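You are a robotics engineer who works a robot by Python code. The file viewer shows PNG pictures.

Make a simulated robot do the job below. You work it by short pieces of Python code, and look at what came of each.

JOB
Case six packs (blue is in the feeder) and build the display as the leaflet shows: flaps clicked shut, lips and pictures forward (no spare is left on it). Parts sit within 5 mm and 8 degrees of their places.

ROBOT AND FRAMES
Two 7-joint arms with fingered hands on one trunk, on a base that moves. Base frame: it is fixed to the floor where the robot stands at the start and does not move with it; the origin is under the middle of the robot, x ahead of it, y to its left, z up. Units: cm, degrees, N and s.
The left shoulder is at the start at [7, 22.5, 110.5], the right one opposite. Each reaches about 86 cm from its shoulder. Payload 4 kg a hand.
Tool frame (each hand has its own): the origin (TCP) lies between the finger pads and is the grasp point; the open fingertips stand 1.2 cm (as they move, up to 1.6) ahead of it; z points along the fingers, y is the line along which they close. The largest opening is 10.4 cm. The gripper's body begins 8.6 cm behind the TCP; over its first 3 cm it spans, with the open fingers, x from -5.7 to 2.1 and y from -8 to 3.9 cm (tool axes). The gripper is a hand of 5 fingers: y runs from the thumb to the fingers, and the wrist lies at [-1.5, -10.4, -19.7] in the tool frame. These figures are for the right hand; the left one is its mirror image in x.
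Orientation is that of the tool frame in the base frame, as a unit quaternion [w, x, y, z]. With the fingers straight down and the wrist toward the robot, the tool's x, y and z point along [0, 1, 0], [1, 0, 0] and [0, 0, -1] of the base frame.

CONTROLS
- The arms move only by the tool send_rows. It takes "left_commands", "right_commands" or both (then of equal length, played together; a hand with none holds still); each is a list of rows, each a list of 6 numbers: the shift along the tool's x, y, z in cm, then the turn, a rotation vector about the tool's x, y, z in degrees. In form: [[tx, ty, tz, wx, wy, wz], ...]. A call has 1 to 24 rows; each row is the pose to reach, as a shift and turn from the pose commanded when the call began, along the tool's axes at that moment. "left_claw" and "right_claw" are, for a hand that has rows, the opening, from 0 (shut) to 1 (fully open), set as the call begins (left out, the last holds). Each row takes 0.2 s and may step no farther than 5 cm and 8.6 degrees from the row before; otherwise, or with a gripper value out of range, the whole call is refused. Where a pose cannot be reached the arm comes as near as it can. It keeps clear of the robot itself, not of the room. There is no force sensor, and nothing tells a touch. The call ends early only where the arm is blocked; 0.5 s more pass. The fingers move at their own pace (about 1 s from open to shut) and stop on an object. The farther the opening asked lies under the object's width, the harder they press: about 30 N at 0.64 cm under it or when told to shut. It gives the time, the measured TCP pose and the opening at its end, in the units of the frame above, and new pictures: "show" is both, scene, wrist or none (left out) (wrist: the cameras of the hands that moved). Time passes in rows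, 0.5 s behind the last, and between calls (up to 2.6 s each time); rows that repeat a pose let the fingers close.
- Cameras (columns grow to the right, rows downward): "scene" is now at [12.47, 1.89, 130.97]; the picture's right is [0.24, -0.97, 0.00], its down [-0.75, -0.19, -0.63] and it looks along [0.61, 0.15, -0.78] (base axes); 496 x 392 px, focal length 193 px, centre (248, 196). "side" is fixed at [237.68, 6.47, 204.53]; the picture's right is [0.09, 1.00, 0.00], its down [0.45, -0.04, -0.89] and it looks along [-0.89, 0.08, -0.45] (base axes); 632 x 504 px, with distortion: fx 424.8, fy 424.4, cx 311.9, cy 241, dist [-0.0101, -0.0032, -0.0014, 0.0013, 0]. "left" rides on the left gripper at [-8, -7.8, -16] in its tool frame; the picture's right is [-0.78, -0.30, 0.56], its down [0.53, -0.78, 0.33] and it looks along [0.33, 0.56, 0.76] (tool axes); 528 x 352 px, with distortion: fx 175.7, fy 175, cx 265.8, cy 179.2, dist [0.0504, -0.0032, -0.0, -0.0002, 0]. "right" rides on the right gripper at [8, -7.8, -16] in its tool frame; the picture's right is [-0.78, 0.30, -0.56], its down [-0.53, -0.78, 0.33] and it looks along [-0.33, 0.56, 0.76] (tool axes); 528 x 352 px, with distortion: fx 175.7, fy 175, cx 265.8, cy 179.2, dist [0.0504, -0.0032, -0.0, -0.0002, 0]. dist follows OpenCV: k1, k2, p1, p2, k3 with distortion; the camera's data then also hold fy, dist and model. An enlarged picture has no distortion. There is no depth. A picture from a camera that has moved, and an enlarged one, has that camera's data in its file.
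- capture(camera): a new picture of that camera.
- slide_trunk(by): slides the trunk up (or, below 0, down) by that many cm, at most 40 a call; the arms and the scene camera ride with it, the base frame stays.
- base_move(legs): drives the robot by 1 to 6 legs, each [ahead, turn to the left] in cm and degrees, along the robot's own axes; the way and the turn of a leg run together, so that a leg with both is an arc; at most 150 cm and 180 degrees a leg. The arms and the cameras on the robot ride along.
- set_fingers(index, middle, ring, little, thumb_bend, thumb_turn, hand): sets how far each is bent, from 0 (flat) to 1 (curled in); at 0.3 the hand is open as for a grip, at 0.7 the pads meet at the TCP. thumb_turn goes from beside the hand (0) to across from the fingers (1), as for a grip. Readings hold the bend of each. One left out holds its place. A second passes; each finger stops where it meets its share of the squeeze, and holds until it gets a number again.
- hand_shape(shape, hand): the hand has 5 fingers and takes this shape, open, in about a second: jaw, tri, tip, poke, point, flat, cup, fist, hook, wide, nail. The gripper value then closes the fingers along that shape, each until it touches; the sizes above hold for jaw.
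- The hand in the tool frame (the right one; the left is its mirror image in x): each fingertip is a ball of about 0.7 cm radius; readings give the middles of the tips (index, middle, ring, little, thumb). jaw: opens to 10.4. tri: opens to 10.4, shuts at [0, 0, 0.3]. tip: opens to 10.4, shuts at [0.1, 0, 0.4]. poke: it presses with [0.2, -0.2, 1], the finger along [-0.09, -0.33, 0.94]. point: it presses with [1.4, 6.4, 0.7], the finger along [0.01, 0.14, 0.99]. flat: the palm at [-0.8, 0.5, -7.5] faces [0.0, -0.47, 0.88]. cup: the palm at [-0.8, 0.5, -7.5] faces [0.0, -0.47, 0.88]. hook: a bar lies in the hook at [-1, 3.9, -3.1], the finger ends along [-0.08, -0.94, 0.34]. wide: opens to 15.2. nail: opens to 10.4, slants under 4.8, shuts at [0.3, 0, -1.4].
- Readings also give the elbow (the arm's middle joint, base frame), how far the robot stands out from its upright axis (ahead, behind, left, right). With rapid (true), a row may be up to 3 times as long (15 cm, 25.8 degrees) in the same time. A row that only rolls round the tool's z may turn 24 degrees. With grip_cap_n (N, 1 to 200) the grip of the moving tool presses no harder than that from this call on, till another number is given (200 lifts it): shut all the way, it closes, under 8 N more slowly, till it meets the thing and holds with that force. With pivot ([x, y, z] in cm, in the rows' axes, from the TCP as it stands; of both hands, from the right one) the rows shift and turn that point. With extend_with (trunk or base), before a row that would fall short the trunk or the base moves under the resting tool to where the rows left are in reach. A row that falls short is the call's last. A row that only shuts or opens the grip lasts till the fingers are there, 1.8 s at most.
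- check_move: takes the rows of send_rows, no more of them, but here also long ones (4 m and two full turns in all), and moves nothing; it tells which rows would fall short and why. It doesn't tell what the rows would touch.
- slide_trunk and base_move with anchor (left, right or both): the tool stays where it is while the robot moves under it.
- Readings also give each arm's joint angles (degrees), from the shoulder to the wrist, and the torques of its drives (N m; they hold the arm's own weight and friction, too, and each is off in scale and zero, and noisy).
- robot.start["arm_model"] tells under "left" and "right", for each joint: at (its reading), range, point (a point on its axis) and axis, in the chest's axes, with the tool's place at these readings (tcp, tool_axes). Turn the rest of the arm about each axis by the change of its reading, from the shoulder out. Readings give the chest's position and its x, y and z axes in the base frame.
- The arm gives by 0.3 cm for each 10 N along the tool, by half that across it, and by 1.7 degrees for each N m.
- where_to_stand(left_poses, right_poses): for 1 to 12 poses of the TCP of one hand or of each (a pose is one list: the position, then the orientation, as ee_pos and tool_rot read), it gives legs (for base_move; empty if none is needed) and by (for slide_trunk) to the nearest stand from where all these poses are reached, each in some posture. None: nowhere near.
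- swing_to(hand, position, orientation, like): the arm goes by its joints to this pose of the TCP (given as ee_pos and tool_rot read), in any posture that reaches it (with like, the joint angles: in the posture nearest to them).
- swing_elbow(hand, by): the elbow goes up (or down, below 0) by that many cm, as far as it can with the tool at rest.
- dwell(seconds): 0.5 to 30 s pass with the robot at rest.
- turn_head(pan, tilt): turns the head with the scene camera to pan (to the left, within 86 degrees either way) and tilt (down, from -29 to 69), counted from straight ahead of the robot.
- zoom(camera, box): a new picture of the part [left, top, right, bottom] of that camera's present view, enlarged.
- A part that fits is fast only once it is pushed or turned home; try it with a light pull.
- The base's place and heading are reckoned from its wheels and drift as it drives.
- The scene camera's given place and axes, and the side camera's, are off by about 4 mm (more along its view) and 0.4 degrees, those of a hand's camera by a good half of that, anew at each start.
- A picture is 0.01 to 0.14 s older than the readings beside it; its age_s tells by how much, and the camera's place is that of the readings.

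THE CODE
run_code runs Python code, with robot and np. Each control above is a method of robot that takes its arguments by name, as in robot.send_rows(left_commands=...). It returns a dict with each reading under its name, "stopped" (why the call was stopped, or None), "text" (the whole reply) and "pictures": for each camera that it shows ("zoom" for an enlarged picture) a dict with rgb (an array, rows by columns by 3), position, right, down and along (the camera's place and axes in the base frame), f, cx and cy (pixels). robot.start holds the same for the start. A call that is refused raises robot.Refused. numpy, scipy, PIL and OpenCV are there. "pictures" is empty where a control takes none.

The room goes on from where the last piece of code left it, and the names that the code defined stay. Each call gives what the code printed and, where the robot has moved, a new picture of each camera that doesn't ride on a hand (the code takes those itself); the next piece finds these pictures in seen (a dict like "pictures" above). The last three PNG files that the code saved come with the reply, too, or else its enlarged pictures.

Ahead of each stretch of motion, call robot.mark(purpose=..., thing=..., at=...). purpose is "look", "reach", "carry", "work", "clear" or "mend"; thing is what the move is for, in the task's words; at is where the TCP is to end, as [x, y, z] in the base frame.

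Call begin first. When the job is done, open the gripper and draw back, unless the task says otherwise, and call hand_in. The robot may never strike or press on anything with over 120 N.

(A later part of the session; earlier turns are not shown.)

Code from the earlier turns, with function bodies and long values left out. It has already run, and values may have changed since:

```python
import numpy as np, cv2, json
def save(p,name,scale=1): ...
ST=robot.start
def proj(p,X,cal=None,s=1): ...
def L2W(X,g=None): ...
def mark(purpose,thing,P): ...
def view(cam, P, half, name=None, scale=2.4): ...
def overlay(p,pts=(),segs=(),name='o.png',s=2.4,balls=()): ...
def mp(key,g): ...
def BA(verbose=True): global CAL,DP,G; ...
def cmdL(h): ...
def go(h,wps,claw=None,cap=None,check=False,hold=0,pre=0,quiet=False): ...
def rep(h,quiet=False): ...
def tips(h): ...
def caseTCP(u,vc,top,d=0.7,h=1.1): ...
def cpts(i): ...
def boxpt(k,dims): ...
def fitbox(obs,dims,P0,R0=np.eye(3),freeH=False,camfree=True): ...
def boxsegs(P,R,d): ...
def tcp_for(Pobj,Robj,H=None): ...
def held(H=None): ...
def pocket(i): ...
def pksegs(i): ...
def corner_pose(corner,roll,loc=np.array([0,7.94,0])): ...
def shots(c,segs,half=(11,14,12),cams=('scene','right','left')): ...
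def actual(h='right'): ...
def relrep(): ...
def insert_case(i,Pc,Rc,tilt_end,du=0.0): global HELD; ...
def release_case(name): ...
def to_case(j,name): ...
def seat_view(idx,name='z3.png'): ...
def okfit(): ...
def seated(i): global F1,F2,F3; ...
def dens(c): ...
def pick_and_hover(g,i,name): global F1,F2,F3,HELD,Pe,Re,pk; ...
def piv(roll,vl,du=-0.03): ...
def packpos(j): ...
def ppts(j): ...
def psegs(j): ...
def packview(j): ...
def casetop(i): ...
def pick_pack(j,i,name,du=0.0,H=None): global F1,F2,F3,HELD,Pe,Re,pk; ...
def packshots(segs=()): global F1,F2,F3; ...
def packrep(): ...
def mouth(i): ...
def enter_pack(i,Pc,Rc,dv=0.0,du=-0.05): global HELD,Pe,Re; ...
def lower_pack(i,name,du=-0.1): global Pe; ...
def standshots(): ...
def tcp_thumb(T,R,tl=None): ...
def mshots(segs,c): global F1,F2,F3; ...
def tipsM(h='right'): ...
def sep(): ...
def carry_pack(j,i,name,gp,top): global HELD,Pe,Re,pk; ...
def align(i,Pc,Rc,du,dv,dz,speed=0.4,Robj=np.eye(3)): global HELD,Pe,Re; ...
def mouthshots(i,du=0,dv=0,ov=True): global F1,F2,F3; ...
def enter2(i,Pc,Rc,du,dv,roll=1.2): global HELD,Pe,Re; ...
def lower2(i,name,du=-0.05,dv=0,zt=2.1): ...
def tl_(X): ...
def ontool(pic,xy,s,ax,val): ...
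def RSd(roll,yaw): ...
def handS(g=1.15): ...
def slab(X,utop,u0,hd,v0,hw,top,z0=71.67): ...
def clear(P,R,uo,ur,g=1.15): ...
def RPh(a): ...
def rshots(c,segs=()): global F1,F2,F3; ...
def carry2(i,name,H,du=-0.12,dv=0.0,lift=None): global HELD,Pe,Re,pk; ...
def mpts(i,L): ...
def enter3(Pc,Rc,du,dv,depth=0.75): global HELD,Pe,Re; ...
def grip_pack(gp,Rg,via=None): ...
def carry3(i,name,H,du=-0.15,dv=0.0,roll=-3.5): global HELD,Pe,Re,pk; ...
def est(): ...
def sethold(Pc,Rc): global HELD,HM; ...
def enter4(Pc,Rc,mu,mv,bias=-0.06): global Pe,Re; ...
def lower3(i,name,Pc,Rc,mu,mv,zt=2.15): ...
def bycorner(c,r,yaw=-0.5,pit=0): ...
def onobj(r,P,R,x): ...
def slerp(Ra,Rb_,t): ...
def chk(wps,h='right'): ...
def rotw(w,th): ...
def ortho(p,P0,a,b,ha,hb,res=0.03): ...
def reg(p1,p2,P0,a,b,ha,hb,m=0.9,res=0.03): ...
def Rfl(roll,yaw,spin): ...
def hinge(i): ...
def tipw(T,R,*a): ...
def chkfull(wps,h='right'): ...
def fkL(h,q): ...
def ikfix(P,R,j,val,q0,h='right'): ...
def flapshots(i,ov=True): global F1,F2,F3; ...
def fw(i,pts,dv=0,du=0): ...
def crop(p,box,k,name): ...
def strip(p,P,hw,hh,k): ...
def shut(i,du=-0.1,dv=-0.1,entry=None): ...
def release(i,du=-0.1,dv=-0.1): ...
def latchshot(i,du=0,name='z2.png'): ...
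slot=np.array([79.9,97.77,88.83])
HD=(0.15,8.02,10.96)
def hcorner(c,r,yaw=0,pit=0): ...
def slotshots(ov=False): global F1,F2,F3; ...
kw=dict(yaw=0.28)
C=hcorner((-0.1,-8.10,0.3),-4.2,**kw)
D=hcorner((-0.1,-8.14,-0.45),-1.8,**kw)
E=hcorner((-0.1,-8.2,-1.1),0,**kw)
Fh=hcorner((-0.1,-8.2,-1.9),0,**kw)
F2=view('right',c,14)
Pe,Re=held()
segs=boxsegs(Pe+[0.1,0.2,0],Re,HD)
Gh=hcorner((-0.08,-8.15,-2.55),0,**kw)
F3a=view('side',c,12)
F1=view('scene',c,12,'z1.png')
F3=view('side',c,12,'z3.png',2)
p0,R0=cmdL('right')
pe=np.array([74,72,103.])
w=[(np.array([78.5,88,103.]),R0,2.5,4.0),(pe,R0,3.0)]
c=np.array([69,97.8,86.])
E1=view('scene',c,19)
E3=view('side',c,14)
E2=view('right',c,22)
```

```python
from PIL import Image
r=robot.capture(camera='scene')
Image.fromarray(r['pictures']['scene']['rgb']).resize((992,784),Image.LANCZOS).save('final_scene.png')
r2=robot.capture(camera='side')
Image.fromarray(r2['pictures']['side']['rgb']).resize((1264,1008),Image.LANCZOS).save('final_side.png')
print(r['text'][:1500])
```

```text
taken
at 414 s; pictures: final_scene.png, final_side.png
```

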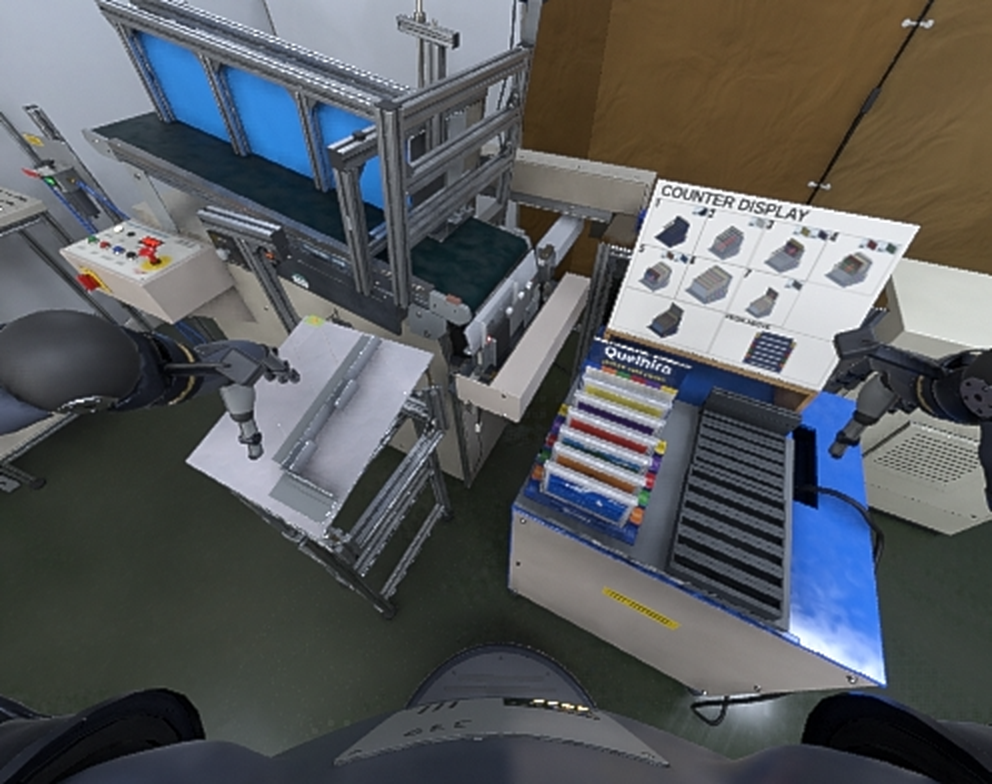

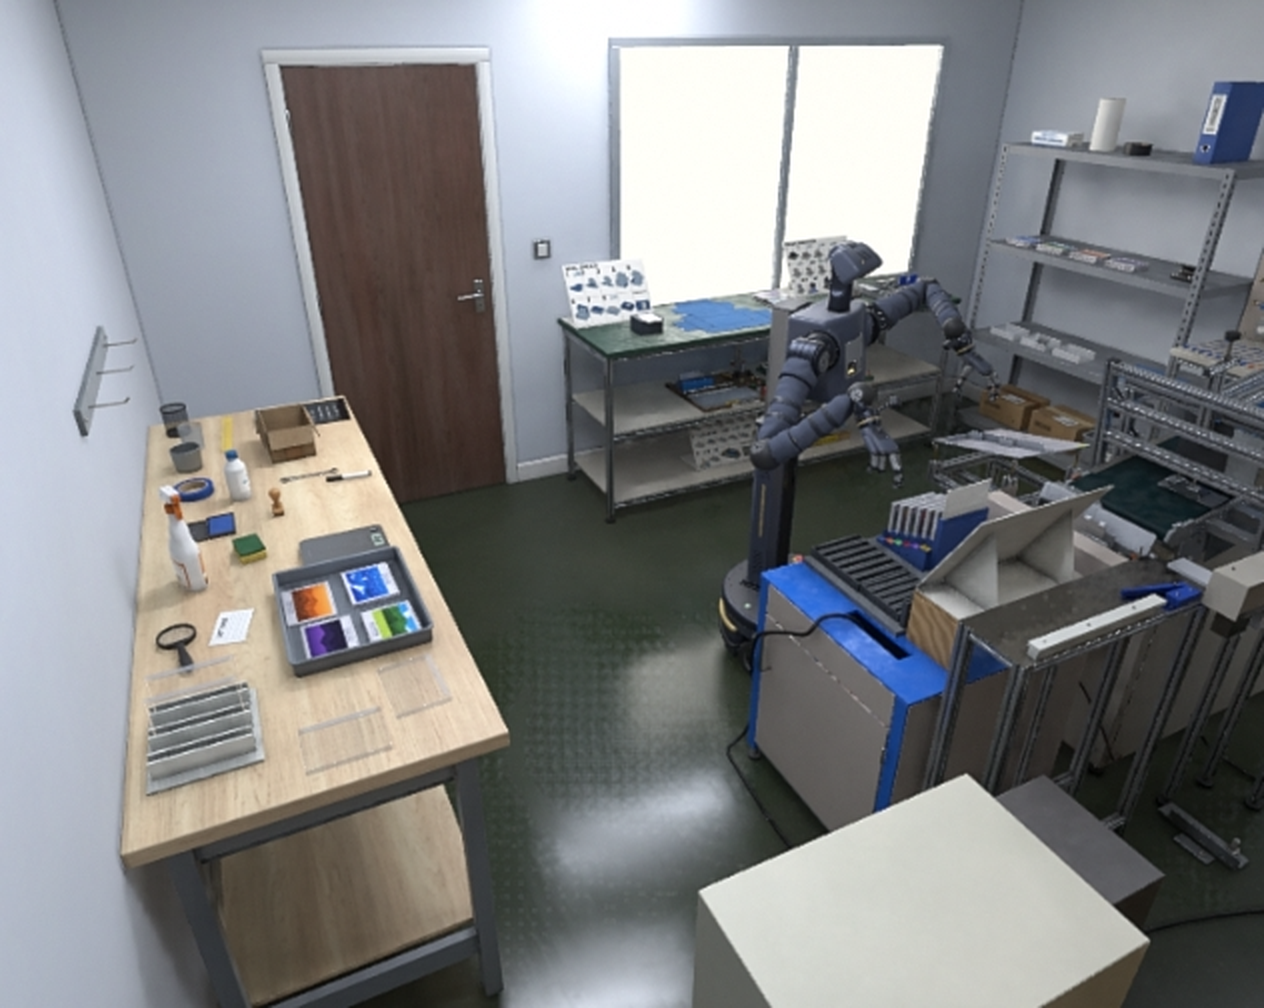

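```python
from PIL import Image, ImageDraw
def ov(p,name,scale=2.4):
    im=Image.fromarray(p['rgb']); im=im.resize((int(im.width*scale),int(im.height*scale)),Image.LANCZOS)
    d=ImageDraw.Draw(im)
    for i in range(6):
        for a,b in mouth(i):
            q=proj(p,L2W(np.array(a)))[0]
            x,y=(q+0.5)*scale
            d.ellipse([x-3,y-3,x+3,y+3],outline=(255,0,255),width=2)
    im.save(name)
    c=casetop(3); q0=proj(p,L2W(c))[0]
    print(name,'px per 5 mm (x,y,z):',[np.round(np.linalg.norm(proj(p,L2W(c+np.array(v)))[0]-q0)*scale,1) for v in([.5,0,0],[0,.5,0],[0,0,.5])])
pa=view('scene',casetop(3)+[0,0,-1],16); ov(pa,'f1.png')
pb=view('side',casetop(3)+[0,0,-2],12); ov(pb,'f2.png',2)
pc=view('right',casetop(3),14); ov(pc,'f3.png',2.4)
```

```text
f1.png px per 5 mm (x,y,z): [np.float64(14.8), np.float64(19.7), np.float64(11.6)]
f2.png px per 5 mm (x,y,z): [np.float64(8.8), np.float64(8.2), np.float64(9.3)]
f3.png px per 5 mm (x,y,z): [np.float64(31.1), np.float64(34.0), np.float64(16.4)]
at 420 s; pictures: f1.png, f2.png, f3.png
```

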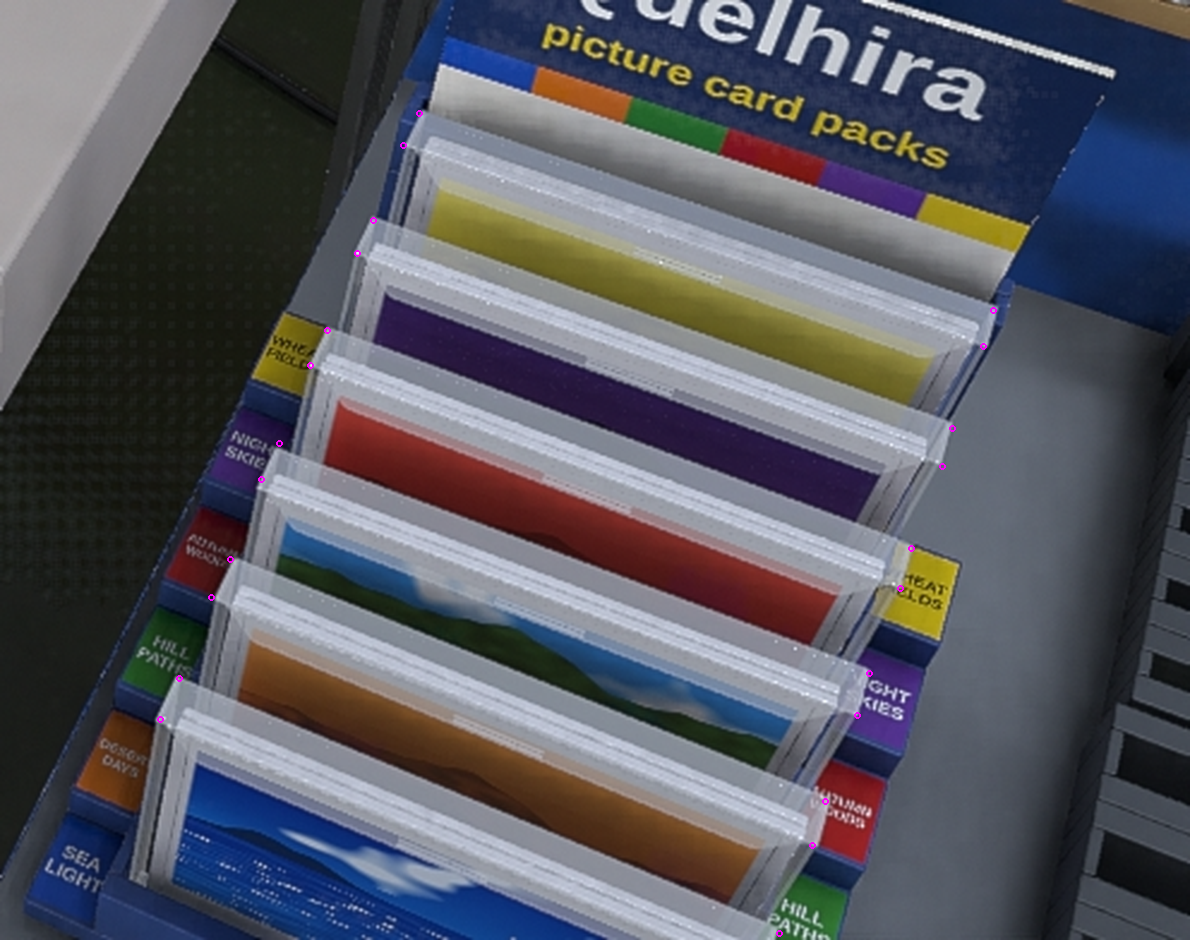

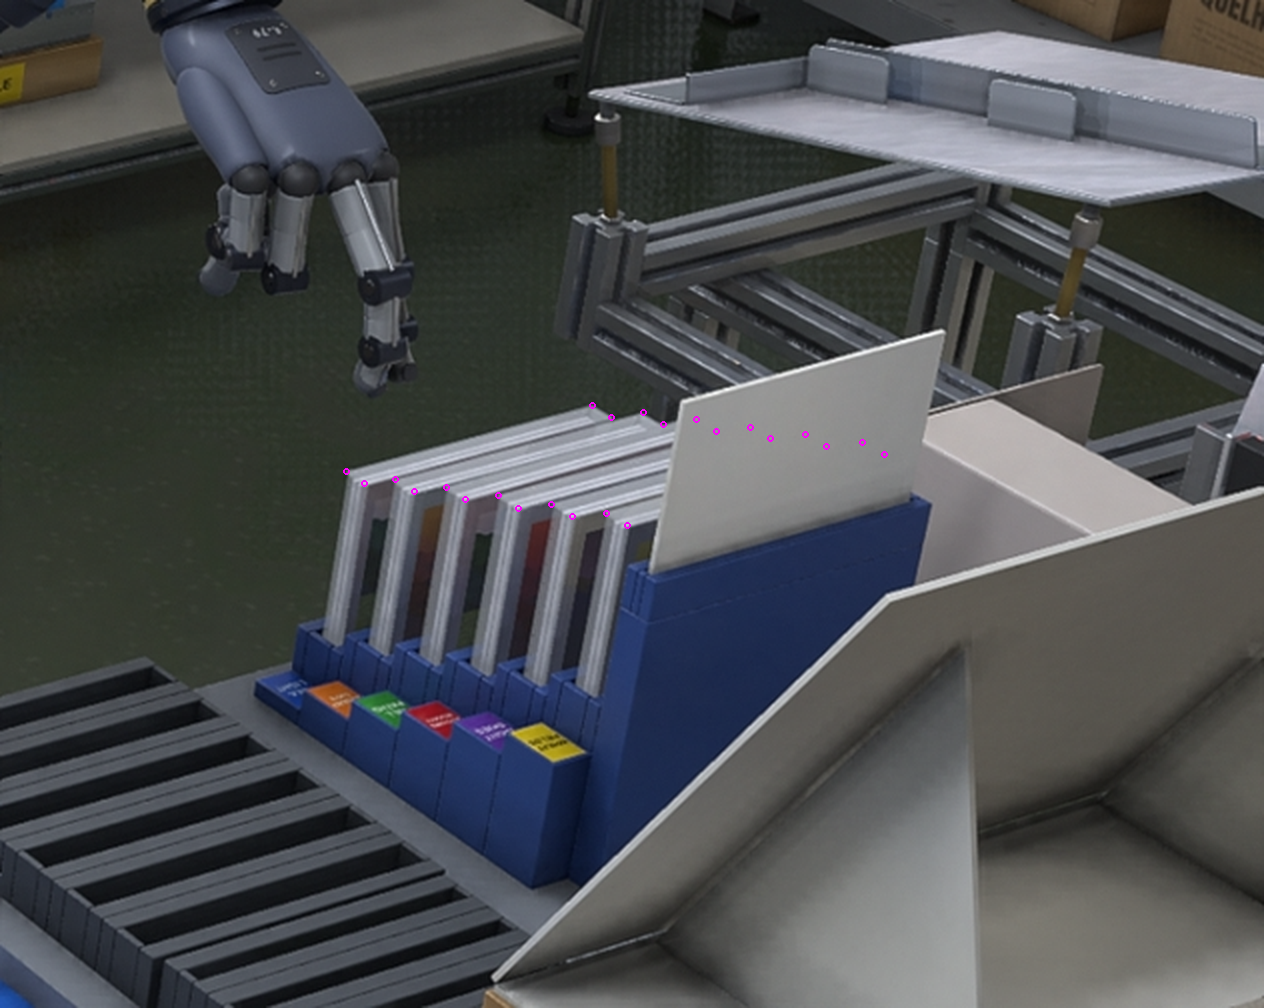

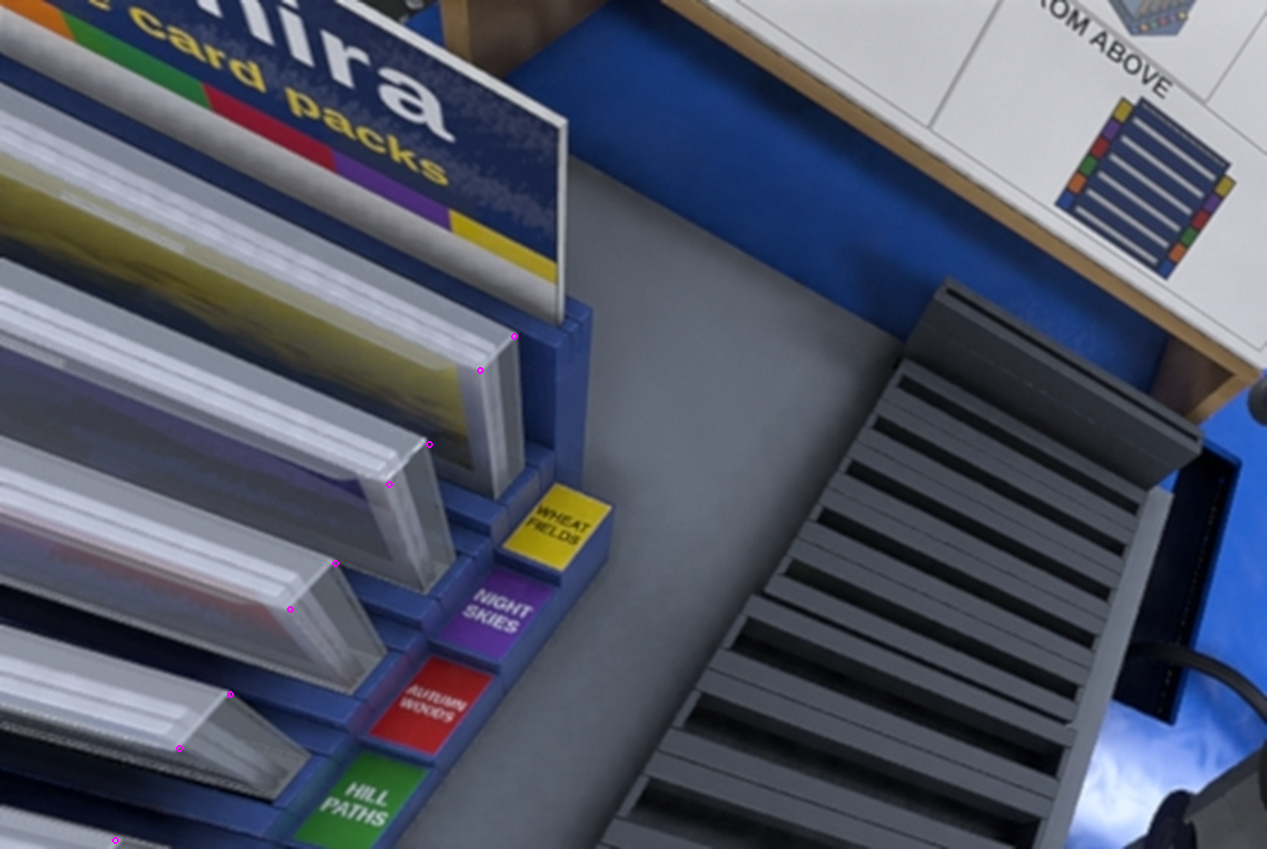

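Request:
hand_in()

```text
Handed in.
```

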